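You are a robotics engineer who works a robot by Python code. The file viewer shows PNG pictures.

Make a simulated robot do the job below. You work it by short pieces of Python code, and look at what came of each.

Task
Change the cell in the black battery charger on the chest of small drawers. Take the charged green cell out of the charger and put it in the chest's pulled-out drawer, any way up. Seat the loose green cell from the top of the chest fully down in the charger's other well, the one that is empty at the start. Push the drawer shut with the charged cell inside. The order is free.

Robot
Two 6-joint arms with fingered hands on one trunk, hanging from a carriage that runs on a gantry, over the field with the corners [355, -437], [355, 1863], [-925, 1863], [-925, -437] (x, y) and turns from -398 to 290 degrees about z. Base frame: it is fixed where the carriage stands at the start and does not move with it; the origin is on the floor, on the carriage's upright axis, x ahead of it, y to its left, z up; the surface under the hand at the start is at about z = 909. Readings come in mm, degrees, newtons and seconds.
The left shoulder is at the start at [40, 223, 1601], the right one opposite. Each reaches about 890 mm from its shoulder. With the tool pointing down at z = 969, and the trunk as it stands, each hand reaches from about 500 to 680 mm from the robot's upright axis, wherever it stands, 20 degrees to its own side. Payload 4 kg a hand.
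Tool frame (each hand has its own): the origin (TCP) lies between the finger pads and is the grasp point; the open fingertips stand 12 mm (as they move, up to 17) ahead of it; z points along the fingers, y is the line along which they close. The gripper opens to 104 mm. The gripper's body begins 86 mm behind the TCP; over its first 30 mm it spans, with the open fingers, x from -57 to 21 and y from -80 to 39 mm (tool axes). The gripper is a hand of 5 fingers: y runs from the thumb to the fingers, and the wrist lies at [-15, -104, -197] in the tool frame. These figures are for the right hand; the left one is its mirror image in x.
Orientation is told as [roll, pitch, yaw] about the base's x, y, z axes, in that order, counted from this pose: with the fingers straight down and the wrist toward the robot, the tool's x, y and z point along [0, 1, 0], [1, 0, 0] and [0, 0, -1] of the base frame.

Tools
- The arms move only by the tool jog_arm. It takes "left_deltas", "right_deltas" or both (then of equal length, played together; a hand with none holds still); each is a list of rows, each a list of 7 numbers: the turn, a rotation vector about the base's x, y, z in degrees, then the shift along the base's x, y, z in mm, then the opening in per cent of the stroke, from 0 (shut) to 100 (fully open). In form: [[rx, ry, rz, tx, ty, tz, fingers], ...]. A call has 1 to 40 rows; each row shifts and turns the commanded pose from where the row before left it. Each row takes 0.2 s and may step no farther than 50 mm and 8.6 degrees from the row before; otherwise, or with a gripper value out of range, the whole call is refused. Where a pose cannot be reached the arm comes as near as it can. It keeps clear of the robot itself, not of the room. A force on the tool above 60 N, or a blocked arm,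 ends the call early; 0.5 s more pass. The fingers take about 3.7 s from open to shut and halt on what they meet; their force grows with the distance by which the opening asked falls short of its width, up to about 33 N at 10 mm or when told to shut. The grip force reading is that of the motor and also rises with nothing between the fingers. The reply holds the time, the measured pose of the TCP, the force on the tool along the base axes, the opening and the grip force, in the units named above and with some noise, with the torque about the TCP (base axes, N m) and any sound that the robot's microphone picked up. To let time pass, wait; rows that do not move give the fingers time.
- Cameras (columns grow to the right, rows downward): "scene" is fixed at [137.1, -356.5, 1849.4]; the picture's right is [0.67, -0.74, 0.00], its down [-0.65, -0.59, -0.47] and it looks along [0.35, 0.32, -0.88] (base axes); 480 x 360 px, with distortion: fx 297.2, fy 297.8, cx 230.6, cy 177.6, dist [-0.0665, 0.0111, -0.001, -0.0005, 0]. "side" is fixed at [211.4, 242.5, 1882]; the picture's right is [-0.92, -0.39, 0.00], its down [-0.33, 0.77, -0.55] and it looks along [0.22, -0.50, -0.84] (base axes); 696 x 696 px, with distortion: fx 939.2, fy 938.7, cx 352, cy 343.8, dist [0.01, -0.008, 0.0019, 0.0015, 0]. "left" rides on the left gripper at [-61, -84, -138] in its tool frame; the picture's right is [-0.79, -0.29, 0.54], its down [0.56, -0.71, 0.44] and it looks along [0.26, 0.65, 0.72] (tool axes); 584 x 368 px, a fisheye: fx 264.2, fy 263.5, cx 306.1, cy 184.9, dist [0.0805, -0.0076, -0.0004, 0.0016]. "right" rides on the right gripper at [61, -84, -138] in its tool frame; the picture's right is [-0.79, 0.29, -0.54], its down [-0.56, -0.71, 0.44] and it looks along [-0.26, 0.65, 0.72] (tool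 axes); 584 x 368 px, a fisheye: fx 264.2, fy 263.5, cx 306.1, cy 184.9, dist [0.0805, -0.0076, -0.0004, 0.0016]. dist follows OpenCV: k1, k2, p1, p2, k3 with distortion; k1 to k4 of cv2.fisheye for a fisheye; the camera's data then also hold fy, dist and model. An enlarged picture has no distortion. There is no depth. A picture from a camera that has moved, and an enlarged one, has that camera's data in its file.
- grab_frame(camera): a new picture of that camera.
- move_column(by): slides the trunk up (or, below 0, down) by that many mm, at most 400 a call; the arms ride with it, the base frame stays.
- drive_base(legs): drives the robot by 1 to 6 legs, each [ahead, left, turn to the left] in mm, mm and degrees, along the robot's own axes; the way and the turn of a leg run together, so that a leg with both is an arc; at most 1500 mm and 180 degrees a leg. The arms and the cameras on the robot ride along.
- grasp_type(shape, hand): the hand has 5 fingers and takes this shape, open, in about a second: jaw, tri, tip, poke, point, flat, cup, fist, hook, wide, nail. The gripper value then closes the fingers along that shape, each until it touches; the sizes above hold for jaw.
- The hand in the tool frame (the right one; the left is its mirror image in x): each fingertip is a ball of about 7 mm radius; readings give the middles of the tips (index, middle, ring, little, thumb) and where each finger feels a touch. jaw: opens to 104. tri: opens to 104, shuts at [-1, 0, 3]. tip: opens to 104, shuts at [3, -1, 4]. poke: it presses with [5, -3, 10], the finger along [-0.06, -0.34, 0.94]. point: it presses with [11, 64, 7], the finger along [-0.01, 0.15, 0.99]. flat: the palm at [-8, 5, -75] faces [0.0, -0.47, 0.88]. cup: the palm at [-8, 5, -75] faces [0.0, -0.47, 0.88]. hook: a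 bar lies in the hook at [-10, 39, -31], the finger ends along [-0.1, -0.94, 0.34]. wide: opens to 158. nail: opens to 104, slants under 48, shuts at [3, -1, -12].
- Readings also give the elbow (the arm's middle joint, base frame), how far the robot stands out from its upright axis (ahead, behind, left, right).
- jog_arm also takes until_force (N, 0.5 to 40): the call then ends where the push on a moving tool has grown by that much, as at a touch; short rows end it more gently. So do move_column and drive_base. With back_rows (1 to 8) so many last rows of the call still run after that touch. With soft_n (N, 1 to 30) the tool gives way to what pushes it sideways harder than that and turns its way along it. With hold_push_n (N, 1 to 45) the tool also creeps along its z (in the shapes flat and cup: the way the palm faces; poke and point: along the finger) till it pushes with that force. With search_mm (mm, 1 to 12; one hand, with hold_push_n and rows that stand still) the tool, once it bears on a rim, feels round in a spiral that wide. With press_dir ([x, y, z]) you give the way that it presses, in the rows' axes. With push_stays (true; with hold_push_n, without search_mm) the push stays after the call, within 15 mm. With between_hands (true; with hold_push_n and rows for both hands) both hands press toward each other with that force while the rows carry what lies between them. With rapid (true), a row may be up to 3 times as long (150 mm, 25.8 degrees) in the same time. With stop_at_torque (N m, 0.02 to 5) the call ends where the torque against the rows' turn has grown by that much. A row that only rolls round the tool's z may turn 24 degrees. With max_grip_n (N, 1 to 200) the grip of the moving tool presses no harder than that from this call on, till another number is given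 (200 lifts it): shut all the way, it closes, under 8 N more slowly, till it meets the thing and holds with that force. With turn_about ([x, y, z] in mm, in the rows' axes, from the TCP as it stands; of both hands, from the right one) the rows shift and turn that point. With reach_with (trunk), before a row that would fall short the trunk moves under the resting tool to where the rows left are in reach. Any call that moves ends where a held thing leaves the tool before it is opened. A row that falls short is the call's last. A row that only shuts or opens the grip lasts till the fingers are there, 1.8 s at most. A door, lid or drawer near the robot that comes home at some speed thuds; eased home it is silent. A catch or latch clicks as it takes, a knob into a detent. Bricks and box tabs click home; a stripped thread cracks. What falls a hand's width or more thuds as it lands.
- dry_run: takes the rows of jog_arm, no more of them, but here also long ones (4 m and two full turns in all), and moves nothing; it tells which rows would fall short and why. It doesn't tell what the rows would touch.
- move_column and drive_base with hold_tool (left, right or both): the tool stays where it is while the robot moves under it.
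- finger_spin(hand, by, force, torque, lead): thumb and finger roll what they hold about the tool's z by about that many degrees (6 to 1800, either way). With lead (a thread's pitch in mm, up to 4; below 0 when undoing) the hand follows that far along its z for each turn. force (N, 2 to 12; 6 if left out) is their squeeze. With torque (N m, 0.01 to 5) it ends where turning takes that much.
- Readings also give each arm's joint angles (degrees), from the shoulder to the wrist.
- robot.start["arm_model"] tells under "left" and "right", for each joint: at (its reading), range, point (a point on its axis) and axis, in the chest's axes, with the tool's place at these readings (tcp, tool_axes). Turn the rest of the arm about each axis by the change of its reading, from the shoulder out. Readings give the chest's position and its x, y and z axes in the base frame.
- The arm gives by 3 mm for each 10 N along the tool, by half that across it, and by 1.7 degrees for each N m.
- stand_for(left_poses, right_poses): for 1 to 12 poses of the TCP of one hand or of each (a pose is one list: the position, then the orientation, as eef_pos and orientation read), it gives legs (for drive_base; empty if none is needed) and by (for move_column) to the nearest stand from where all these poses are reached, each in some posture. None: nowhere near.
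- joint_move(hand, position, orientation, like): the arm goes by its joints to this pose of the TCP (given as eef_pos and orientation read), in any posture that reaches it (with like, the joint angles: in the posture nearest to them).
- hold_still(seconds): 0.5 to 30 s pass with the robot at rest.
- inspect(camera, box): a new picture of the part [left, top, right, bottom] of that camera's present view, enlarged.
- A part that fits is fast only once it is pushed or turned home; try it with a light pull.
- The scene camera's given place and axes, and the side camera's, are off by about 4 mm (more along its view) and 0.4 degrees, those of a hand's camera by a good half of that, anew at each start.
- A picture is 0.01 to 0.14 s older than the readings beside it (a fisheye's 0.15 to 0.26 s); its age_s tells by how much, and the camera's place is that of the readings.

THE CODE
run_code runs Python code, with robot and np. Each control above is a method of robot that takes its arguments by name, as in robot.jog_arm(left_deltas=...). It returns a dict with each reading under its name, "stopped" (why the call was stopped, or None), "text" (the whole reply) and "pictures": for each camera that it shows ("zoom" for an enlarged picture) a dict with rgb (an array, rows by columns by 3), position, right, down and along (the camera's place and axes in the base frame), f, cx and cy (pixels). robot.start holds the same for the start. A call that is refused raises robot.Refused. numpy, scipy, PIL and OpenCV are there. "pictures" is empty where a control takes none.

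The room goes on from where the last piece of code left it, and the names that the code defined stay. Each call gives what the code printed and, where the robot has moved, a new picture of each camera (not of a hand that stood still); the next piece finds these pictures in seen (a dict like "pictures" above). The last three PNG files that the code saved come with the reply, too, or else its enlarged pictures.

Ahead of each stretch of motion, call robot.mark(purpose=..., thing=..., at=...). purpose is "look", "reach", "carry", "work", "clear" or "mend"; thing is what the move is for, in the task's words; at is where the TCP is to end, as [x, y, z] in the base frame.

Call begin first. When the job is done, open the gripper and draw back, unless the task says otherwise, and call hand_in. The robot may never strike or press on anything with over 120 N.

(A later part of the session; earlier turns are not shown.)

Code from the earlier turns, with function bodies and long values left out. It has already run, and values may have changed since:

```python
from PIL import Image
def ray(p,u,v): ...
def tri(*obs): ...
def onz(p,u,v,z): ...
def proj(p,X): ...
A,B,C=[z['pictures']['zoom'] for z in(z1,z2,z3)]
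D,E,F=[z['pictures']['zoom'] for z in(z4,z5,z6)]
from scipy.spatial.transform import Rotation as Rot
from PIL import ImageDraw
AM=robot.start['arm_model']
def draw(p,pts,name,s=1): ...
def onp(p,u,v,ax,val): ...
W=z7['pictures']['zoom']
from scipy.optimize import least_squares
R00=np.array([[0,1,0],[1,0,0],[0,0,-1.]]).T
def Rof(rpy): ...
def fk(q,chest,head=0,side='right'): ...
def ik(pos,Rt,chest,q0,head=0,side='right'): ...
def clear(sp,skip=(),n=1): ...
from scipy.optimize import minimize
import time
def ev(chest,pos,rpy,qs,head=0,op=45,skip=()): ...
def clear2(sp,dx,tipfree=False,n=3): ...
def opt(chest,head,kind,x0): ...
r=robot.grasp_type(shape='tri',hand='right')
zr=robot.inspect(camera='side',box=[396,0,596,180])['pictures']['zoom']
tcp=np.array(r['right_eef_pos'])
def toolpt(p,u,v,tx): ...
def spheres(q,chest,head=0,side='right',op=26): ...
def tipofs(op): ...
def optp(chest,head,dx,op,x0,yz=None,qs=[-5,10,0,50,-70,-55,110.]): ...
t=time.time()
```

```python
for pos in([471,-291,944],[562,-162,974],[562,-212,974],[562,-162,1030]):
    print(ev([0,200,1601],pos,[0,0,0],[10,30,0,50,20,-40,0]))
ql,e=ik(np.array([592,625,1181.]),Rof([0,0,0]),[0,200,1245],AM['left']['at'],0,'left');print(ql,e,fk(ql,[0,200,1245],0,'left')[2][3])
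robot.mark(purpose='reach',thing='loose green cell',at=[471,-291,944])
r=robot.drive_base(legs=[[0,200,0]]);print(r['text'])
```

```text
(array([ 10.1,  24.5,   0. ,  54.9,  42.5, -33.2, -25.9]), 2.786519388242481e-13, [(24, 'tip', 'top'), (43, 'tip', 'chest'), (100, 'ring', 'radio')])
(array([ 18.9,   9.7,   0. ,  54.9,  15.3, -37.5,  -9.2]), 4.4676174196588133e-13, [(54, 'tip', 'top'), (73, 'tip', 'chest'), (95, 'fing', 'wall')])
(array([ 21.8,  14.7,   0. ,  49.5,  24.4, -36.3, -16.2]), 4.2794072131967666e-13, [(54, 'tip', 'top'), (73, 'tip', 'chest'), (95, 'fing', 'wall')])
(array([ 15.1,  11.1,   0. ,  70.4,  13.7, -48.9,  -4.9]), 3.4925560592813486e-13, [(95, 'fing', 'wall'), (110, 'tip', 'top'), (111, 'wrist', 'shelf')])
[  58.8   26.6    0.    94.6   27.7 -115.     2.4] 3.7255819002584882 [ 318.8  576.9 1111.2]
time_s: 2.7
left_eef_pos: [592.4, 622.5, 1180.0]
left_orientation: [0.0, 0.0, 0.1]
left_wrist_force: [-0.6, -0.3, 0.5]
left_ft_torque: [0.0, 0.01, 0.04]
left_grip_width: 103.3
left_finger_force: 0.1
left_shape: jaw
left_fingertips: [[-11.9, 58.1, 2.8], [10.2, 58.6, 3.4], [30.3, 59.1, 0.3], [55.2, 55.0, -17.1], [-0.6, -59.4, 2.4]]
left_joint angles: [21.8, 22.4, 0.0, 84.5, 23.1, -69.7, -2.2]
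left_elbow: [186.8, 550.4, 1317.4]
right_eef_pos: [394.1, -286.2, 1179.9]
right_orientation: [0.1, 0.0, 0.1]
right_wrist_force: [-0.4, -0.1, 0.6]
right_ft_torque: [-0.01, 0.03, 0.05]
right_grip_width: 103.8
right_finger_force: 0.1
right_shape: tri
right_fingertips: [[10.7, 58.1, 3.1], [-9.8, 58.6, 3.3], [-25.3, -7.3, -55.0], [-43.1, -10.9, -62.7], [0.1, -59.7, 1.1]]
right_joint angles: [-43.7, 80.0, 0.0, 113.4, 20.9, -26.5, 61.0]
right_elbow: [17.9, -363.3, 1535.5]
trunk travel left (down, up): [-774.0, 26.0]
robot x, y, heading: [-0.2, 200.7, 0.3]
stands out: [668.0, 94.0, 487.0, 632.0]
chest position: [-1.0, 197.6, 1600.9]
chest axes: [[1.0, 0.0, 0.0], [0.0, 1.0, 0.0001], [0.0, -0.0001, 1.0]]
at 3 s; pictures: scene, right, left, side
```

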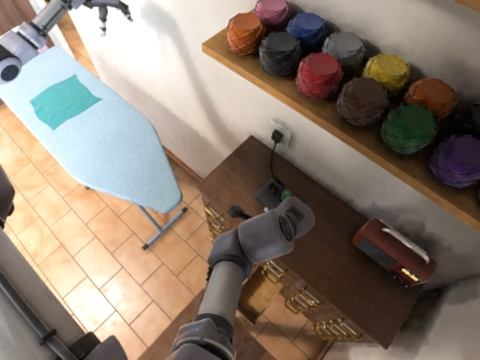

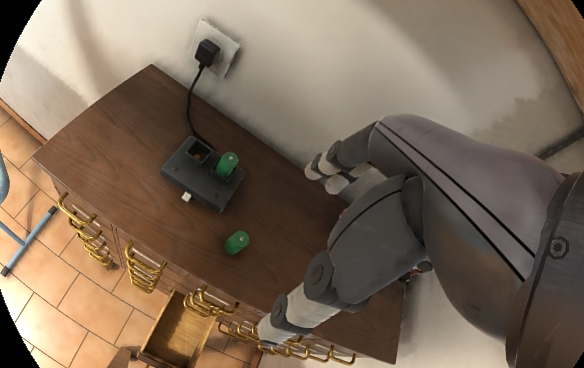

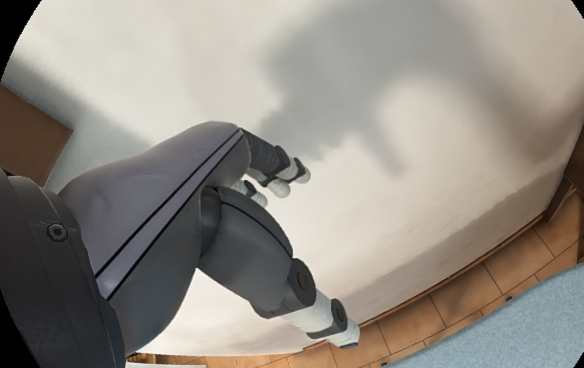

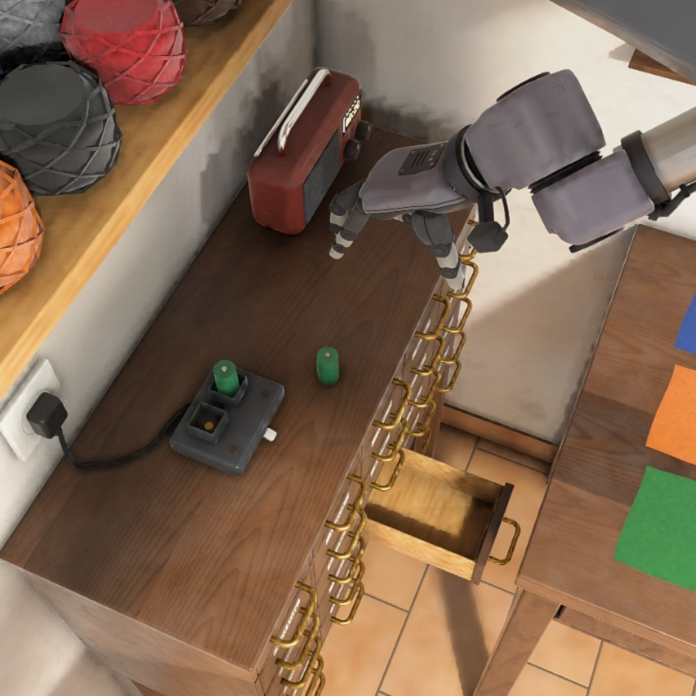

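```python
C2=robot.inspect(camera='right',box=[160,125,270,265])['pictures']['zoom']
F2=robot.inspect(camera='right',box=[100,270,240,368])['pictures']['zoom']
cmd={'p':np.array(r['right_eef_pos'],float),'R':Rof(r['right_orientation']),'g':100.}
def rows_to(wps,step=35,rstep=6,commit=True,ease=True):
    # wps: list of (pos, rpy or None, grip or None); smooth constant-speed rows along the polyline
    p,Rm,g=cmd['p'].copy(),cmd['R'].copy(),cmd['g'];K=[(p,Rm,g)];Ls=[0]
    for pos,rpy,gg in wps:
        p2=np.array(pos,float);R2=Rm if rpy is None else(Rof(rpy) if len(np.shape(rpy))==1 else rpy);g2=g if gg is None else gg
        a=np.degrees(np.linalg.norm(Rot.from_matrix(R2@Rm.T).as_rotvec()))
        Ls.append(Ls[-1]+max(np.linalg.norm(p2-p)/step,a/rstep,1e-6));p,Rm,g=p2,R2,g2;K.append((p,Rm,g))
    n=int(np.ceil(Ls[-1]))+(1 if ease else 0);w=np.ones(n)
    if ease and n>2: w[0]=w[-1]=.5
    ss=np.cumsum(w)/w.sum()*Ls[-1];rows=[];pp,Rp=K[0][0],K[0][1]
    for s in ss:
        i=min(np.searchsorted(Ls,s-1e-9),len(Ls)-1);u=np.clip((s-Ls[i-1])/(Ls[i]-Ls[i-1]),0,1)
        a,b=K[i-1],K[i];pn=a[0]+u*(b[0]-a[0]);Rn=Rot.from_rotvec(u*Rot.from_matrix(b[1]@a[1].T).as_rotvec()).as_matrix()@a[1]
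        rows.append([float(v) for v in np.r_[np.degrees(Rot.from_matrix(Rn@Rp.T).as_rotvec()),pn-pp,a[2]+u*(b[2]-a[2])]]);pp,Rp=pn,Rn
    if commit: cmd.update(p=p,R=Rm,g=g)
    return rows
def show(r):
    print('stopped:',r['stopped'])
    print('\n'.join(l for l in r['text'].split('\n') if not l.startswith(('left_','chest axes','stands out','robot x'))))
robot.mark(purpose='reach',thing='loose green cell',at=[471,-291,944])
r=robot.jog_arm(right_deltas=rows_to([([455,-290,1060],[0,0,0],65),([471,-291,985],None,52)],step=30));show(r)
C3=robot.inspect(camera='right',box=[200,180,380,360])['pictures']['zoom']
A3=robot.inspect(camera='side',box=[260,270,400,410])['pictures']['zoom']
Image.fromarray(C2['rgb']).save('a.png');Image.fromarray(C3['rgb']).save('b.png');Image.fromarray(A3['rgb']).save('c.png')
```

```text
stopped: None
time_s: 5.5
right_eef_pos: [471.7, -291.5, 985.1]
right_orientation: [0.1, 0.0, 0.1]
right_wrist_force: [1.0, 0.2, 0.6]
right_ft_torque: [0.0, 0.02, -0.01]
right_grip_width: 53.9
right_finger_force: 0.2
right_shape: tri
right_fingertips: [[8.9, 34.3, 3.6], [-10.0, 34.0, 4.7], [-25.3, -7.3, -55.0], [-43.1, -10.9, -62.7], [0.5, -35.2, 1.9]]
right_joint angles: [4.6, 27.0, 0.0, 68.2, 37.5, -39.1, -15.5]
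right_elbow: [94.5, -181.7, 1297.3]
right joints allow a turn about the tool's z of: [120.0, -50.0]
trunk travel left (down, up): [-774.0, 26.0]
chest position: [0.9, 197.8, 1600.6]
at 6 s; pictures: scene, right, side, a.png, b.png, c.png
```

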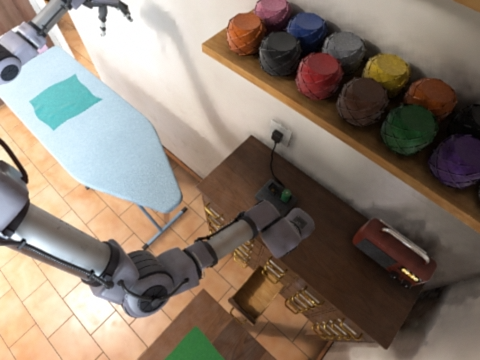

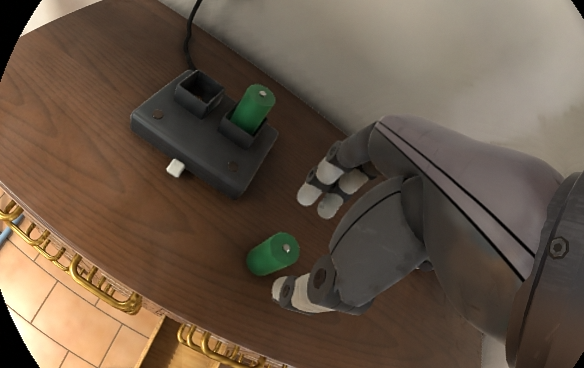

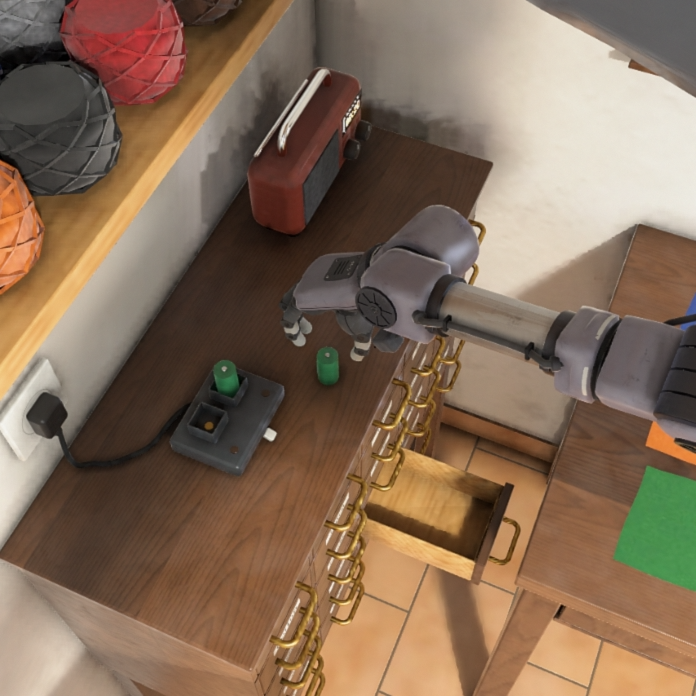

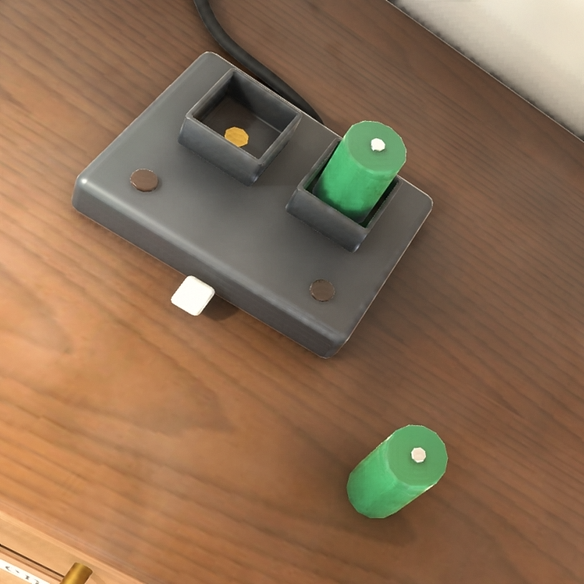

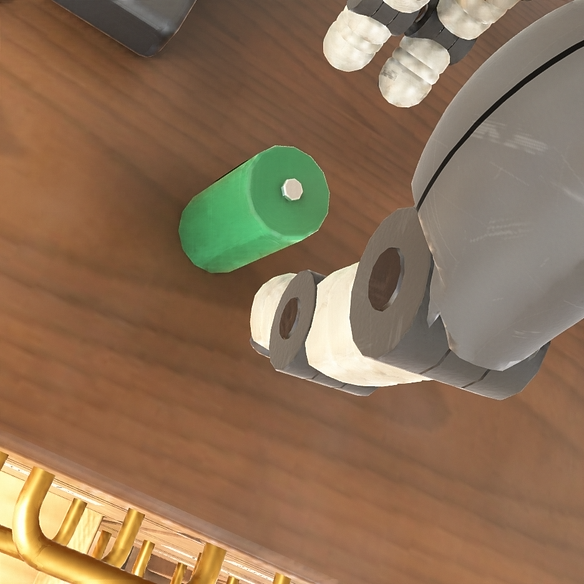

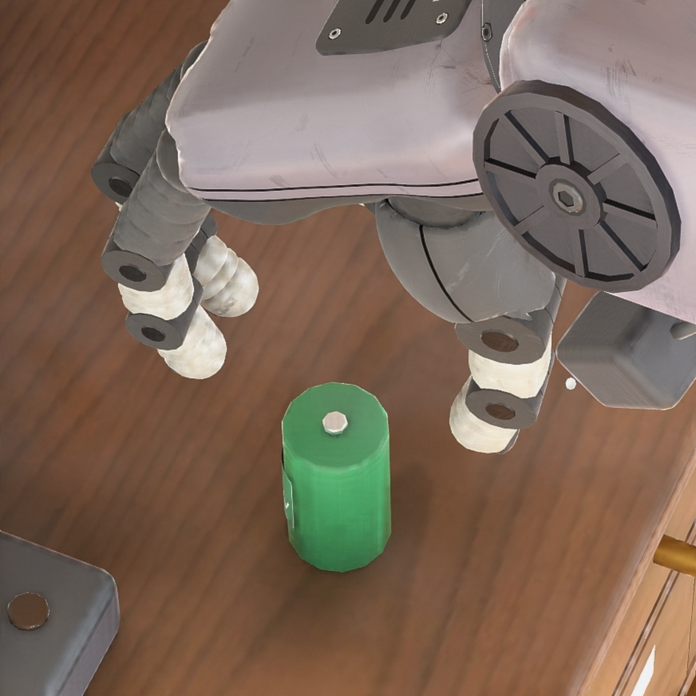

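```python
def tips(r): return np.array(r['right_eef_pos'])+np.array(r['right_fingertips'])@Rof(r['right_orientation']).T
T3=tips(r);r3=r
for i,c,a in[(0,(349,44),(194,347)),(1,(405,81),(227,285)),(4,(285,308),(484,418))]:
    print(i,T3[i],proj(C3,T3[i]),c,proj(A3,T3[i]),a,tri((C3,*c),(A3,*a)))
print(C3['f'],A3['f'])
print('loose',tri((C3,292,189),(A3,335,421)),tri((C3,292,189),(C,400,440),(C2,418.5,455)))
C4=robot.inspect(camera='right',box=[150,55,290,195])['pictures']['zoom']
```

```text
0 [ 506.  -282.5  981.5] [338.3  41.4] (349, 44) [177.8 336. ] (194, 347) (array([ 500.7, -280.9,  987.1]), [2.6, 2.6])
1 [ 505.7 -301.4  980.4] [390.5  81.7] (405, 81) [213.2 277.2] (227, 285) (array([ 499.6, -298. ,  989.6]), [2.5, 2.5])
4 [ 436.5 -291.1  983.2] [275.4 308.1] (285, 308) [468.1 402.6] (484, 418) (array([ 433.2, -288.9,  987.2]), [3.3, 3.3])
722.5 4666.3
loose (array([ 471.3, -291.3,  959.4]), [3.2, 3.2]) (array([ 471.1, -293.2,  962.7]), [1.0, 1.3, 0.7])
at 6 s; pictures: 028_zoom.png
```

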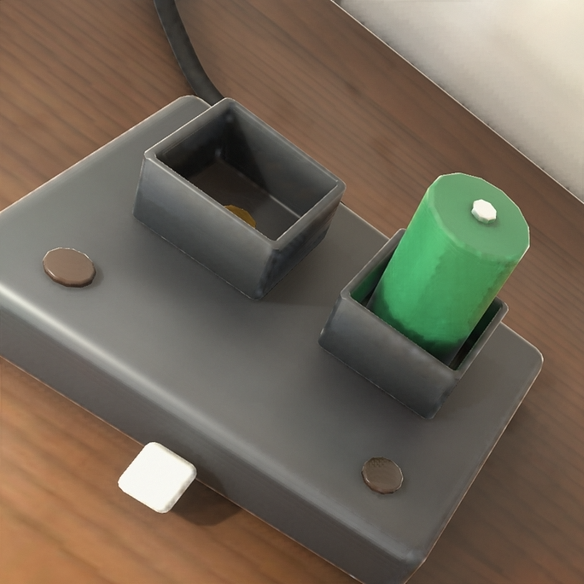

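```python
OBS=[] # (cam, pic, name, u, v)
def ob(cam,p,**k):
    for n,(u,v) in k.items(): OBS.append((cam,p,n,u,v))
ob('side',A,chg=(246,210),loose=(587.5,165.5),con=(195,400),led1=(279,478),led2=(383,291),white=(398,429))
ob('side',W,w1=(100,461),w2=(183,329),w3=(330,385),w4=(253,524))
ob('scene',B,chg=(269,100.5),loose=(273.5,274.5),con=(206,89.5),led1=(158,114),led2=(241.5,179),white=(176.5,175))
ob('right',C,chg=(385.5,192),loose=(400,440),con=(290,201),led1=(183,216),led2=(353,322),white=(231,316),w1=(280,140),w3=(293,211),w4=(221,166))
ob('right',C2,chg=(378,144),loose=(418.5,455),con=(236,137),led1=(144,179),led2=(321.5,289),white=(193,295),w1=(231,66),w2=(302,112),w3=(260,165),w4=(185,117))
ob('right',C3,loose=(292,189),t0=(349,44),t1=(405,81),t4=(285,308))
ob('right',C4,chg=(484.5,209),led1=(69,265),led2=(382.5,474),white=(157,476),w1=(226,97),w2=(347,182),w3=(274,249),w4=(144,153))
ob('side',A3,loose=(335,421),t0=(194,347),t1=(227,285),t4=(484,418))
ob('side',D,d1=(502,508),d2=(474,499),d3=(605,225),d4=(577,217))
ob('scene',E,d1=(106,207),d2=(114,197),d3=(213,311),d4=(222,298))
ob('right',F,d1=(139,326),d2=(157,308),d3=(331,391),d4=(344,371))
KNOWN={'t0':T3[0],'t1':T3[1],'t4':T3[4]}
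CAMS=['side','scene','right'];CAL={c:np.zeros(6) for c in CAMS}
def fix(p,cam,x=None):
    x=CAL[cam] if x is None else x
    M=np.array([p['right'],p['down'],p['along']]).T;M2=M@Rot.from_rotvec(np.radians(x[3:])).as_matrix()
    q=dict(p);q.update(position=p['position']+M@x[:3],right=M2[:,0],down=M2[:,1],along=M2[:,2]);return q
def bundle():
    names=sorted({o[2] for o in OBS}-set(KNOWN))
    X0=[tri(*[(o[1],o[3],o[4]) for o in OBS if o[2]==n])[0] for n in names]
    def res(x):
        out=[];cal={c:x[6*i:6*i+6] for i,c in enumerate(CAMS)};Pn=dict(zip(names,x[18:].reshape(-1,3)));Pn.update(KNOWN)
        for c in CAMS: out+=list(cal[c]/(np.array([3,3,5,.3,.3,.3])*(.6 if c=='right' else 1)))
        for c,p,n,u,v in OBS:
            o,d=ray(fix(p,c,cal[c]),u,v);s=(.7 if c!='scene' else 1.)*(2 if n[0]=='d' else 1)
            out+=list(np.cross(Pn[n]-o,d)/s)
        return np.array(out)
    s=least_squares(res,np.r_[np.zeros(18),np.ravel(X0)])
    for i,c in enumerate(CAMS): CAL[c]=s.x[6*i:6*i+6];print(c,np.round(CAL[c],2).tolist())
    print('rms',np.sqrt(np.mean(s.fun**2)))
    return dict(zip(names,s.x[18:].reshape(-1,3)))
PT=bundle()
for n,v in PT.items(): print(n,v)
print('well',np.mean([PT[f'w{i}'] for i in(1,2,3,4)],0))
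```

```text
side [-3.48, -1.7, 6.32, 0.09, 0.02, -0.15]
scene [-0.08, -0.17, 4.35, 0.23, 0.0, 0.05]
right [-3.76, -0.37, 3.37, -0.08, 0.18, 0.35]
rms 0.5297405093665792
chg [ 564.4 -213.3  986.6]
con [ 564.2 -163.6  936.7]
d1 [ 226.5 -259.9  608.4]
d2 [ 238.1 -259.6  606.8]
d3 [ 226.5 -394.2  609.4]
d4 [ 239.1 -393.2  609.2]
led1 [ 524.4 -148.8  936.5]
led2 [ 524.2 -228.   936.4]
loose [ 473.6 -291.5  957.9]
w1 [ 580.1 -147.4  954.2]
w2 [ 580.5 -180.2  954.4]
w3 [ 547.8 -180.3  953.9]
w4 [ 547.6 -147.7  954.2]
white [ 500.6 -188.3  921.2]
well [ 564.  -163.9  954.2]
at 6 s; pictures: none, as the robot has not moved
```

```python
robot.mark(purpose='reach',thing='loose green cell',at=[473,-291,945])
rows=rows_to([([473,-290.7,945],None,48)],step=16)+[[0,0,0,0,0,0,0]];cmd['g']=0
r=robot.jog_arm(right_deltas=rows,max_grip_n=18);show(r)
C5=robot.inspect(camera='right',box=[230,170,370,310])['pictures']['zoom']
A5=robot.inspect(camera='side',box=[270,300,386,416])['pictures']['zoom']
```

```text
stopped: None
time_s: 8.8
right_eef_pos: [472.8, -289.9, 944.9]
right_orientation: [0.1, 0.0, 0.1]
right_wrist_force: [-0.3, -0.3, 0.1]
right_ft_torque: [0.04, -0.01, -0.01]
right_grip_width: 18.2
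right_finger_force: 18.2
right_shape: tri
right_fingertips: [[7.0, 15.3, 4.7], [-9.7, 15.2, 4.1], [-26.0, -7.5, -60.9], [-42.2, -9.4, -65.7], [-0.2, -16.8, 2.8]]
right_touch: [[5.1, 10.3, 4.2], [-8.0, 11.1, 2.8], -, -, [-0.7, -11.6, 2.8]]
right_joint angles: [9.9, 24.2, 0.0, 55.6, 41.6, -33.4, -24.9]
right_elbow: [126.4, -167.1, 1295.4]
right joints allow a turn about the tool's z of: [100.0, -30.0]
trunk travel left (down, up): [-774.0, 26.0]
chest position: [0.9, 197.8, 1600.6]
at 9 s; pictures: scene, right, side, 030_zoom.png, 031_zoom.png
```

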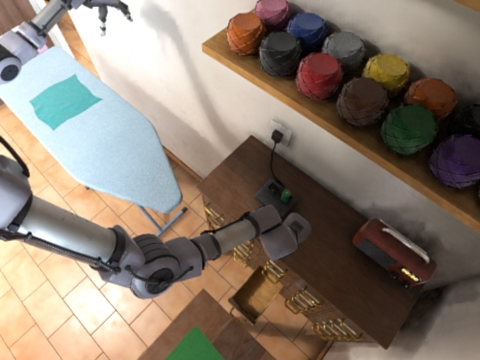

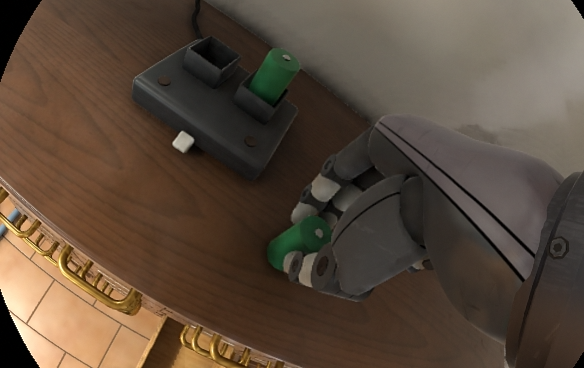

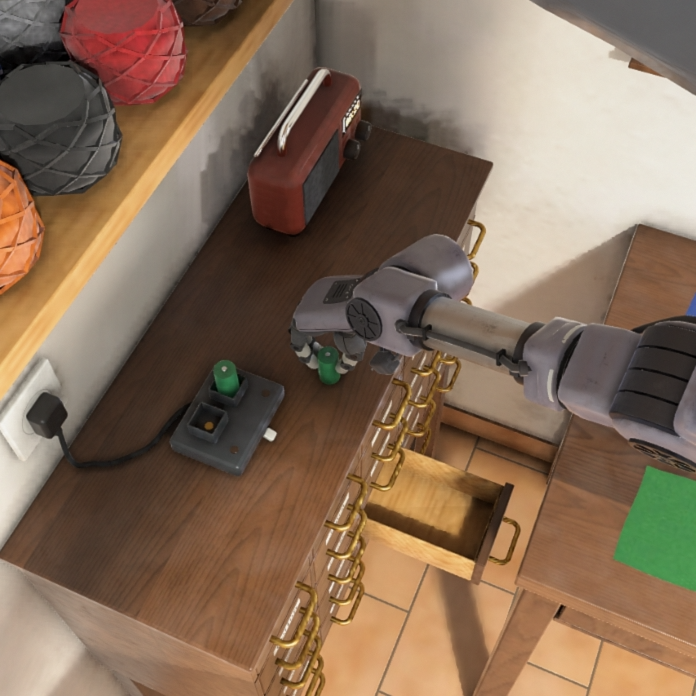

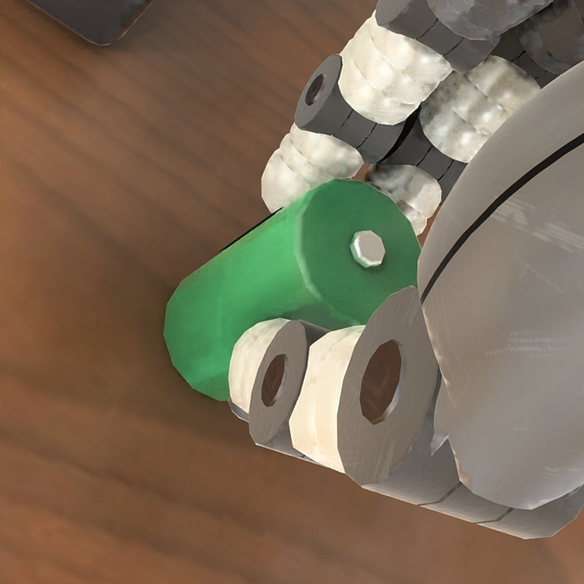

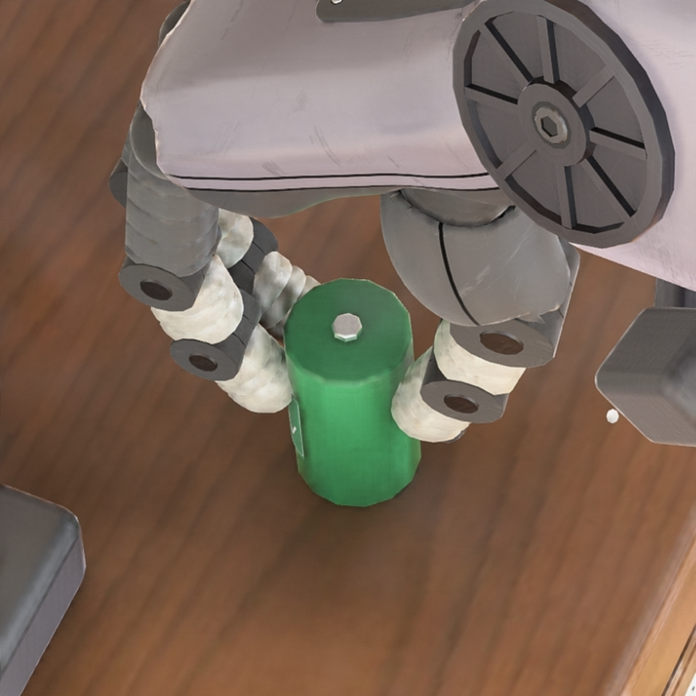

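```python
def tric(*o): return tri(*[(fix(p,c),u,v) for c,p,u,v in o])
print('nub',tric(('right',C5,369,247),('side',A5,347,326)))
robot.mark(purpose='carry',thing='loose green cell',at=[564,-163,973])
r=robot.jog_arm(right_deltas=rows_to([([474,-286,985],None,0),([500,-205,1028],None,0),([550,-166,1022],None,0),([564,-163,1000],None,0)],step=24));show(r)
C6=robot.inspect(camera='right',box=[210,180,350,320])['pictures']['zoom']
A6=robot.inspect(camera='side',box=[150,345,266,461])['pictures']['zoom']
B6=robot.inspect(camera='scene',box=[235,160,315,220])['pictures']['zoom']
```

```text
nub (array([ 473.5, -291.1,  956.8]), [1.5, 1.5])
stopped: None
time_s: 11.4
right_eef_pos: [564.3, -162.2, 1000.6]
right_orientation: [0.2, 0.1, 0.1]
right_wrist_force: [-0.7, -0.3, -0.8]
right_ft_torque: [0.02, -0.02, 0.01]
right_grip_width: 17.9
right_finger_force: 18.0
right_shape: tri
right_fingertips: [[7.0, 15.3, 4.7], [-10.9, 14.6, 3.4], [-26.9, -4.3, -65.7], [-43.2, -7.0, -70.6], [0.4, -16.5, 2.8]]
right_touch: [[4.7, 11.2, 4.1], [-7.5, 10.8, 3.0], -, -, [-0.5, -12.1, 3.1]]
right_joint angles: [17.0, 10.1, 0.0, 62.5, 14.0, -43.2, -6.8]
right_elbow: [167.4, -84.3, 1288.8]
right joints allow a turn about the tool's z of: [90.0, -50.0]
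trunk travel left (down, up): [-774.0, 26.0]
chest position: [0.9, 197.9, 1600.6]
at 11 s; pictures: scene, right, side, 034_zoom.png, 035_zoom.png, 036_zoom.png
```

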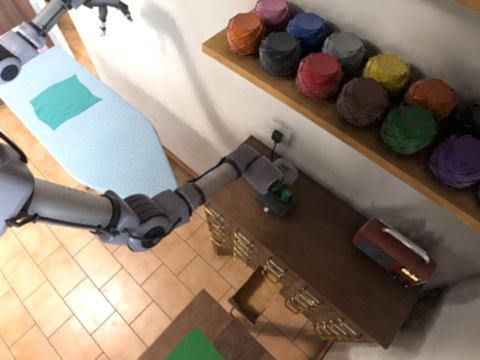

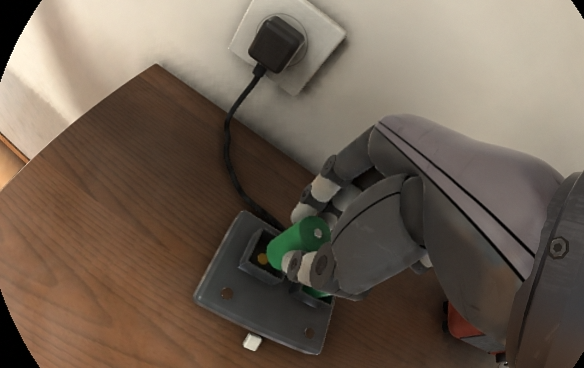

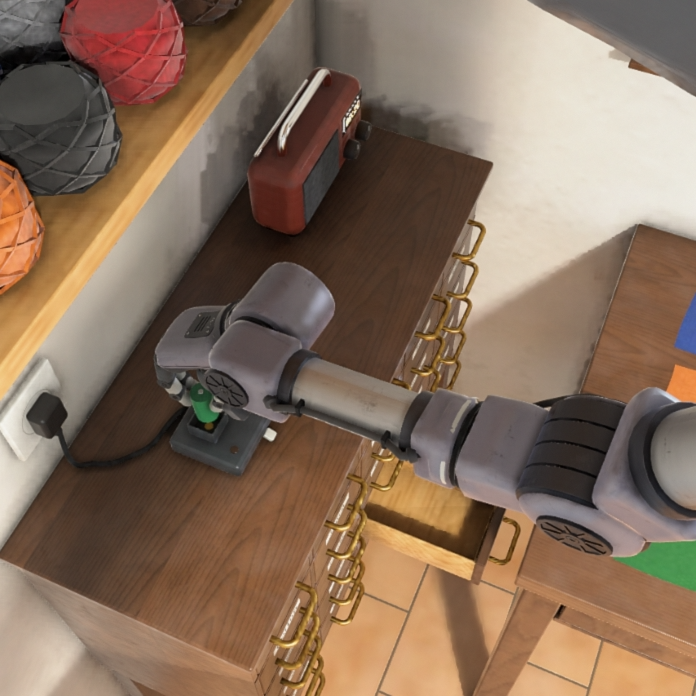

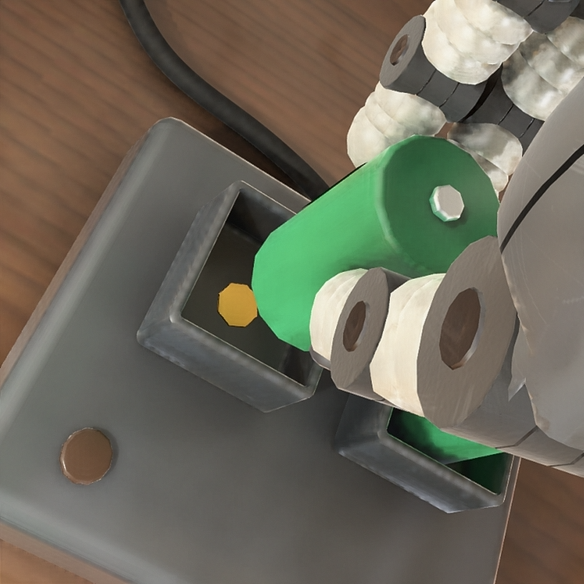

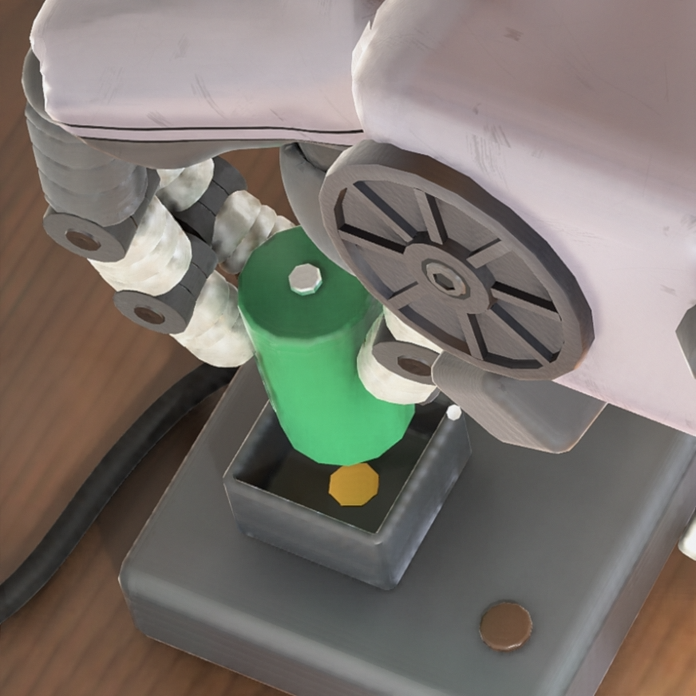

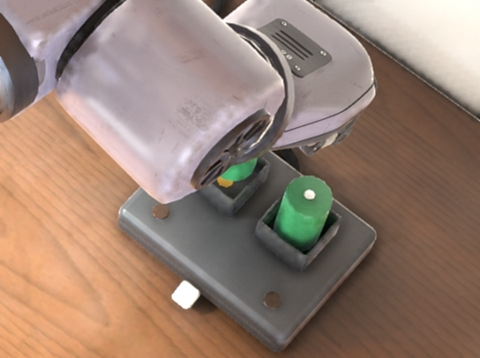

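```python
c6=fix(C6,'right');a6=fix(A6,'side')
print('nub',tri((c6,448,202),(a6,305,278)),'con',tri((c6,238,304),(a6,353,484)),'led',tri((c6,87,455),(a6,505,624)))
print('w1',tri((c6,238,180),(a6,222,477)),'w4',tri((c6,168,321),(a6,381,543)),'w3',tri((c6,313,397),(a6,461,400)))
def circ(p,uv,z,rad=12.7):
    X=np.array([onz(p,u,v,z)[:2] for u,v in uv])
    s=least_squares(lambda c:np.linalg.norm(X-c,axis=1)-rad,[564,-164]);return s.x,np.abs(s.fun).max().round(1)
for z in(960,962,964):
    print(z,circ(c6,[(268,238),(254,258),(251,285),(258,315),(276,338),(299,350)],z),circ(a6,[(289,440),(309,458),(339,465),(375,459),(401,439),(414,413)],z))
for p,uv in((c6,[(238,180),(168,321),(313,397)]),(a6,[(222,477),(381,543),(461,400)])):
    X=np.array([onz(p,u,v,954.2) for u,v in uv]);print(X,(X[0]+X[2])/2)
```

```text
nub (array([ 562.7, -161.9, 1015. ]), [1.1, 1.1]) con (array([ 555. , -152.9,  960.7]), [0.5, 0.5]) led (array([ 521.5, -142.6,  949.3]), [1.3, 1.3])
w1 (array([ 575.7, -142.2,  964.6]), [1.3, 1.3]) w4 (array([ 540. , -138.3,  975. ]), [0.1, 0.1]) w3 (array([ 508.4, -130.2, 1062.6]), [0.4, 0.4])
960 (array([ 565.2, -164.8]), np.float64(0.2)) (array([ 564.5, -167.7]), np.float64(0.1))
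962 (array([ 564.4, -164.2]), np.float64(0.2)) (array([ 563.7, -166.8]), np.float64(0.1))
964 (array([ 563.5, -163.6]), np.float64(0.2)) (array([ 563., -166.]), np.float64(0.2))
[[ 580.2 -143.8  954.2]
 [ 547.7 -143.4  954.2]
 [ 548.5 -176.2  954.2]] [ 564.4 -160.   954.2]
[[ 580.9 -147.6  954.2]
 [ 547.3 -147.   954.2]
 [ 547.7 -179.7  954.2]] [ 564.3 -163.6  954.2]
at 11 s; pictures: none, as the robot has not moved
```

```python
b6=fix(B6,'scene')
im=Image.fromarray(B6['rgb']).crop((190,140,290,230)).resize((900,810),Image.BICUBIC);d=ImageDraw.Draw(im)
def dd(X,col):
    u,v=(proj(b6,X)+.5-[190,140])*9;d.ellipse([u-3,v-3,u+3,v+3],outline=col)
for i in(1,2,3,4): dd(PT[f'w{i}'],'red')
dd(PT['con'],'red')
for a in np.radians(np.arange(0,360,15)):
    dd([563.2+12.7*np.cos(a),-166.8+12.7*np.sin(a),963.3],'yellow')
    dd([564+12.7*np.cos(a),-163.8+12.7*np.sin(a),963.3],'cyan')
im.save('a.png')
```

```text
at 11 s; pictures: a.png
```

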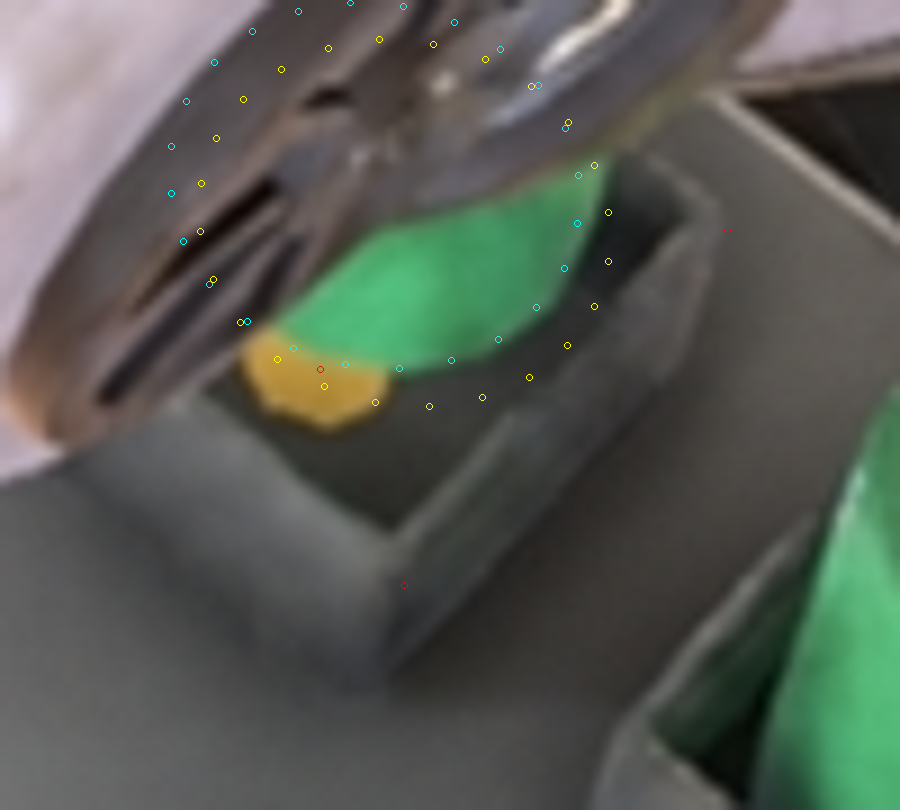

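```python
robot.mark(purpose='carry',thing='loose green cell',at=[565.6,-161.3,970])
rows=rows_to([([565.6,-161.3,994],None,0),([565.6,-161.6,964],None,0)],step=3,ease=False)
r=robot.jog_arm(right_deltas=rows,until_force=5);show(r)
C7=robot.inspect(camera='right',box=[210,180,350,320])['pictures']['zoom']
A7=robot.inspect(camera='side',box=[150,345,266,461])['pictures']['zoom']
B7=robot.inspect(camera='scene',box=[235,160,315,220])['pictures']['zoom']
```

```text
stopped: stopped in row 7 (right hand): the force on the tool changed by as much as was asked; the commanded pose now lies on the row's line, as far along as the tool got
time_s: 13.2
right_eef_pos: [566.2, -161.3, 988.3]
right_orientation: [0.1, 0.0, 0.1]
right_wrist_force: [-0.4, 0.9, -0.4]
right_ft_torque: [0.01, 0.0, 0.01]
right_grip_width: 17.5
right_finger_force: 17.6
right_shape: tri
right_fingertips: [[7.0, 15.3, 4.7], [-10.9, 14.6, 3.4], [-26.9, -4.3, -65.7], [-43.2, -7.0, -70.6], [0.4, -16.5, 2.8]]
right_touch: [[5.3, 11.2, 3.9], [-7.7, 11.4, 3.4], -, -, [-0.4, -12.2, 3.3]]
right_joint angles: [18.4, 9.7, 0.0, 58.7, 14.2, -40.6, -7.7]
right_elbow: [175.3, -84.7, 1286.2]
right joints allow a turn about the tool's z of: [80.0, -50.0]
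trunk travel left (down, up): [-774.0, 26.0]
chest position: [0.9, 197.9, 1600.5]
stopped in row 7 (right hand): the force on the tool changed by as much as was asked; the commanded pose now lies on the row's line, as far along as the tool got
at 13 s; pictures: scene, right, side, 039_zoom.png, 040_zoom.png, 041_zoom.png
```

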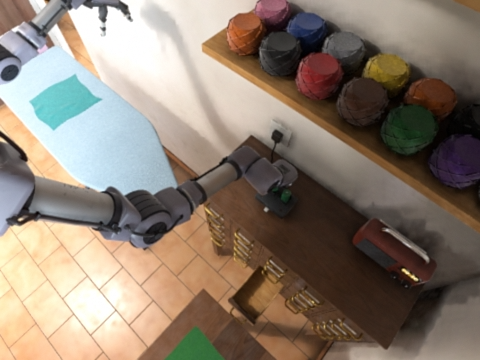

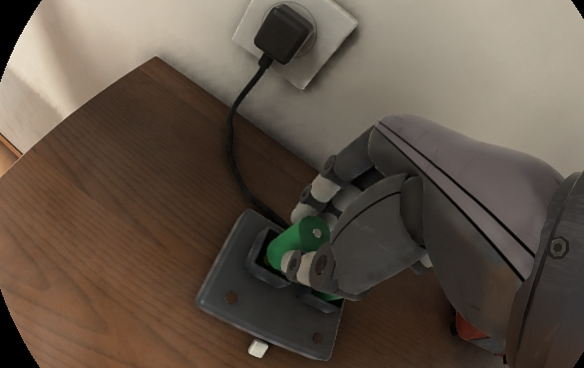

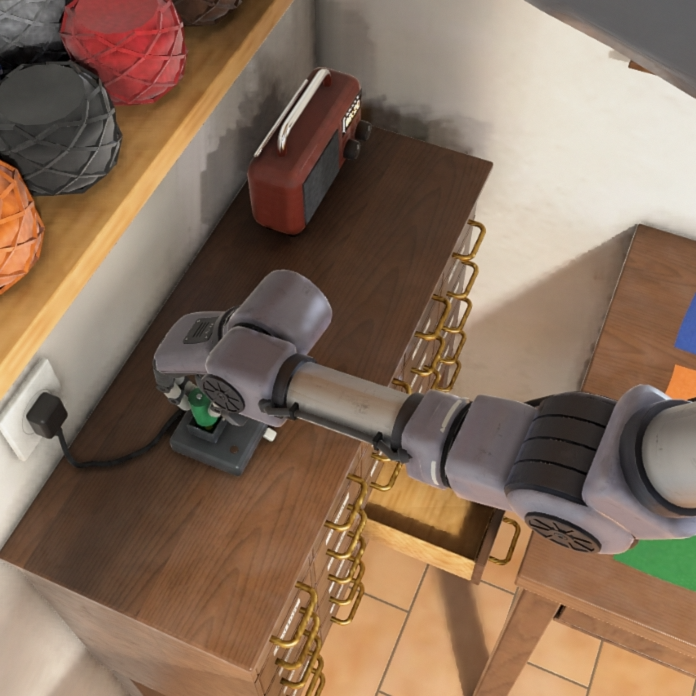

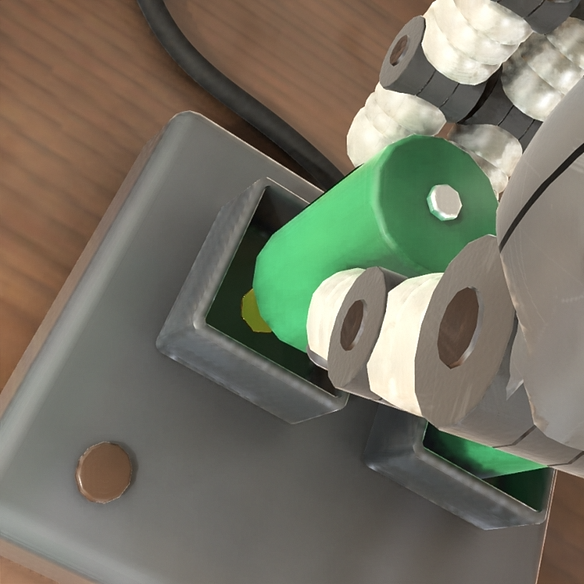

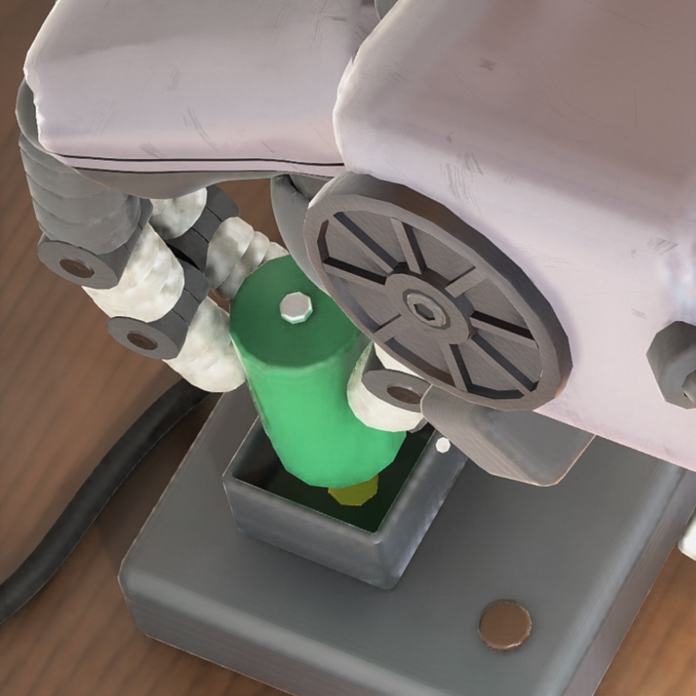

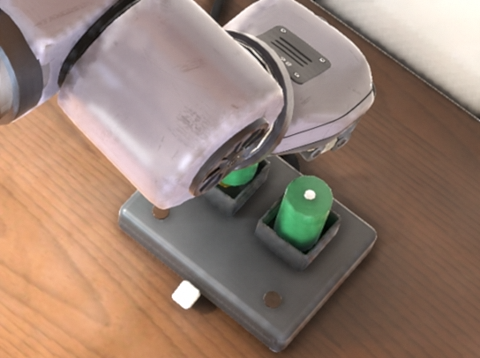

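```python
c7=fix(C7,'right');a7=fix(A7,'side');b7=fix(B7,'scene')
for z in(952,954.2,956):
    print(z,circ(c7,[(272,238),(256,259),(253,287),(260,316),(279,340),(303,352)],z),circ(a7,[(284,467),(304,483),(332,489),(366,481),(393,461),(406,436)],z))
for p,uv in((c7,[(265,177),(192,329),(347,406)]),(a7,[(222,477),(381,543),(461,400)])):
    X=np.array([onz(p,u,v,954.2) for u,v in uv]);print(X,(X[0]+X[2])/2)
print('inner',onz(c7,268,186,954.2),onz(c7,205,323,954.2),onz(a7,233,474,954.2),onz(a7,377,532,954.2))
im=Image.fromarray(B7['rgb']).crop((190,140,290,230)).resize((900,810),Image.BICUBIC);d=ImageDraw.Draw(im)
for i in(1,2,3,4): dd(PT[f'w{i}'],'red')
for a in np.radians(np.arange(0,360,15)): dd([564+12.7*np.cos(a),-163.8+12.7*np.sin(a),954.2],'cyan')
im.save('a.png')
```

```text
952 (array([ 567.1, -163. ]), np.float64(0.3)) (array([ 566.6, -166.2]), np.float64(0.1))
954.2 (array([ 566.2, -162.4]), np.float64(0.3)) (array([ 565.8, -165.3]), np.float64(0.1))
956 (array([ 565.4, -161.8]), np.float64(0.4)) (array([ 565.2, -164.5]), np.float64(0.1))
[[ 581.1 -144.5  954.2]
 [ 547.7 -143.9  954.2]
 [ 549.2 -177.2  954.2]] [ 565.2 -160.8  954.2]
[[ 580.9 -147.6  954.2]
 [ 547.3 -147.   954.2]
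 [ 547.7 -179.7  954.2]] [ 564.3 -163.6  954.2]
inner [ 579.7 -145.8  954.2] [ 549.8 -145.6  954.2] [ 579.3 -148.9  954.2] [ 549.1 -148.8  954.2]
at 13 s; pictures: a.png
```

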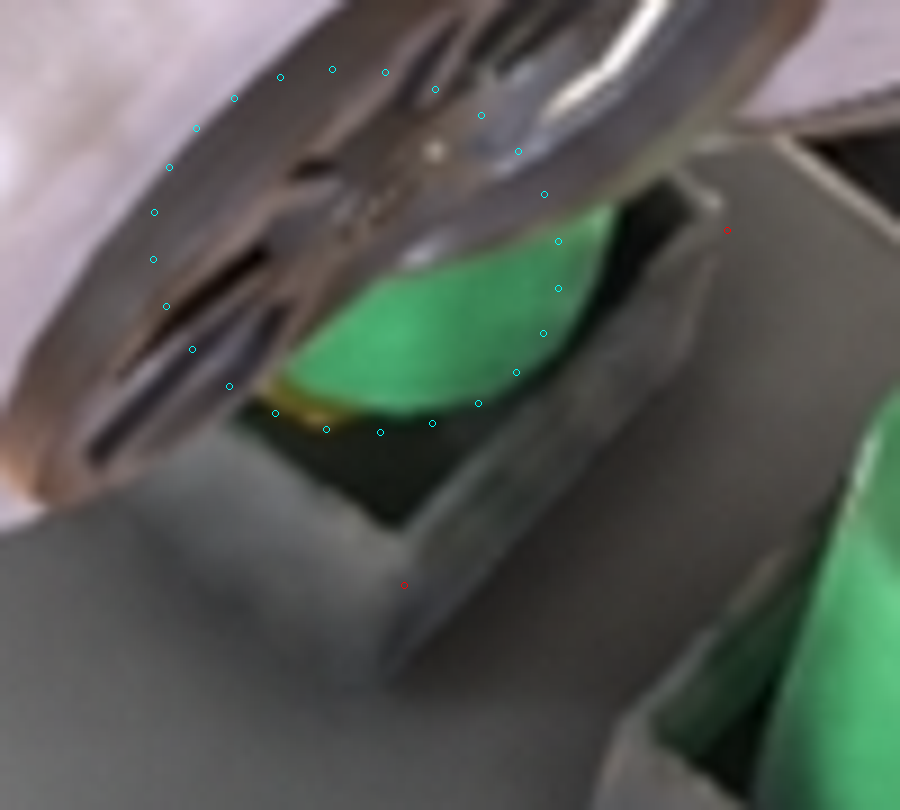

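```python
robot.mark(purpose='carry',thing='loose green cell',at=[564.4,-159.7,970])
rows=[[0,0,0,-1.8,1.6,0.3,0],[0,0,0,0,0,-1,0]]+[[0,0,0,0,0,-2.5,0]]*9
r=robot.jog_arm(right_deltas=rows,until_force=5);show(r)
C7=robot.inspect(camera='right',box=[210,180,350,320])['pictures']['zoom']
A7=robot.inspect(camera='side',box=[150,345,266,461])['pictures']['zoom']
B7=robot.inspect(camera='scene',box=[235,160,315,220])['pictures']['zoom']
```

```text
stopped: stopped in row 4 (right hand): the force on the tool changed by as much as was asked; the commanded pose now lies on the row's line, as far along as the tool got
time_s: 14.6
right_eef_pos: [565.9, -159.5, 988.5]
right_orientation: [0.1, 0.0, 0.1]
right_wrist_force: [0.5, 0.7, 1.0]
right_ft_torque: [-0.03, -0.01, -0.03]
right_grip_width: 17.7
right_finger_force: 18.0
right_shape: tri
right_fingertips: [[7.0, 15.3, 4.7], [-10.9, 14.6, 3.4], [-26.9, -4.3, -65.7], [-43.2, -7.0, -70.6], [-0.9, -17.2, 2.6]]
right_touch: [[5.3, 11.0, 4.6], [-8.4, 10.9, 3.1], -, -, [-0.5, -12.9, 3.1]]
right_joint angles: [17.8, 9.6, 0.0, 59.3, 14.0, -40.7, -7.5]
right_elbow: [174.4, -77.9, 1286.5]
right joints allow a turn about the tool's z of: [90.0, -50.0]
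trunk travel left (down, up): [-774.0, 26.0]
chest position: [1.0, 197.8, 1600.5]
stopped in row 4 (right hand): the force on the tool changed by as much as was asked; the commanded pose now lies on the row's line, as far along as the tool got
at 15 s; pictures: scene, side, 044_zoom.png, 045_zoom.png, 046_zoom.png
```

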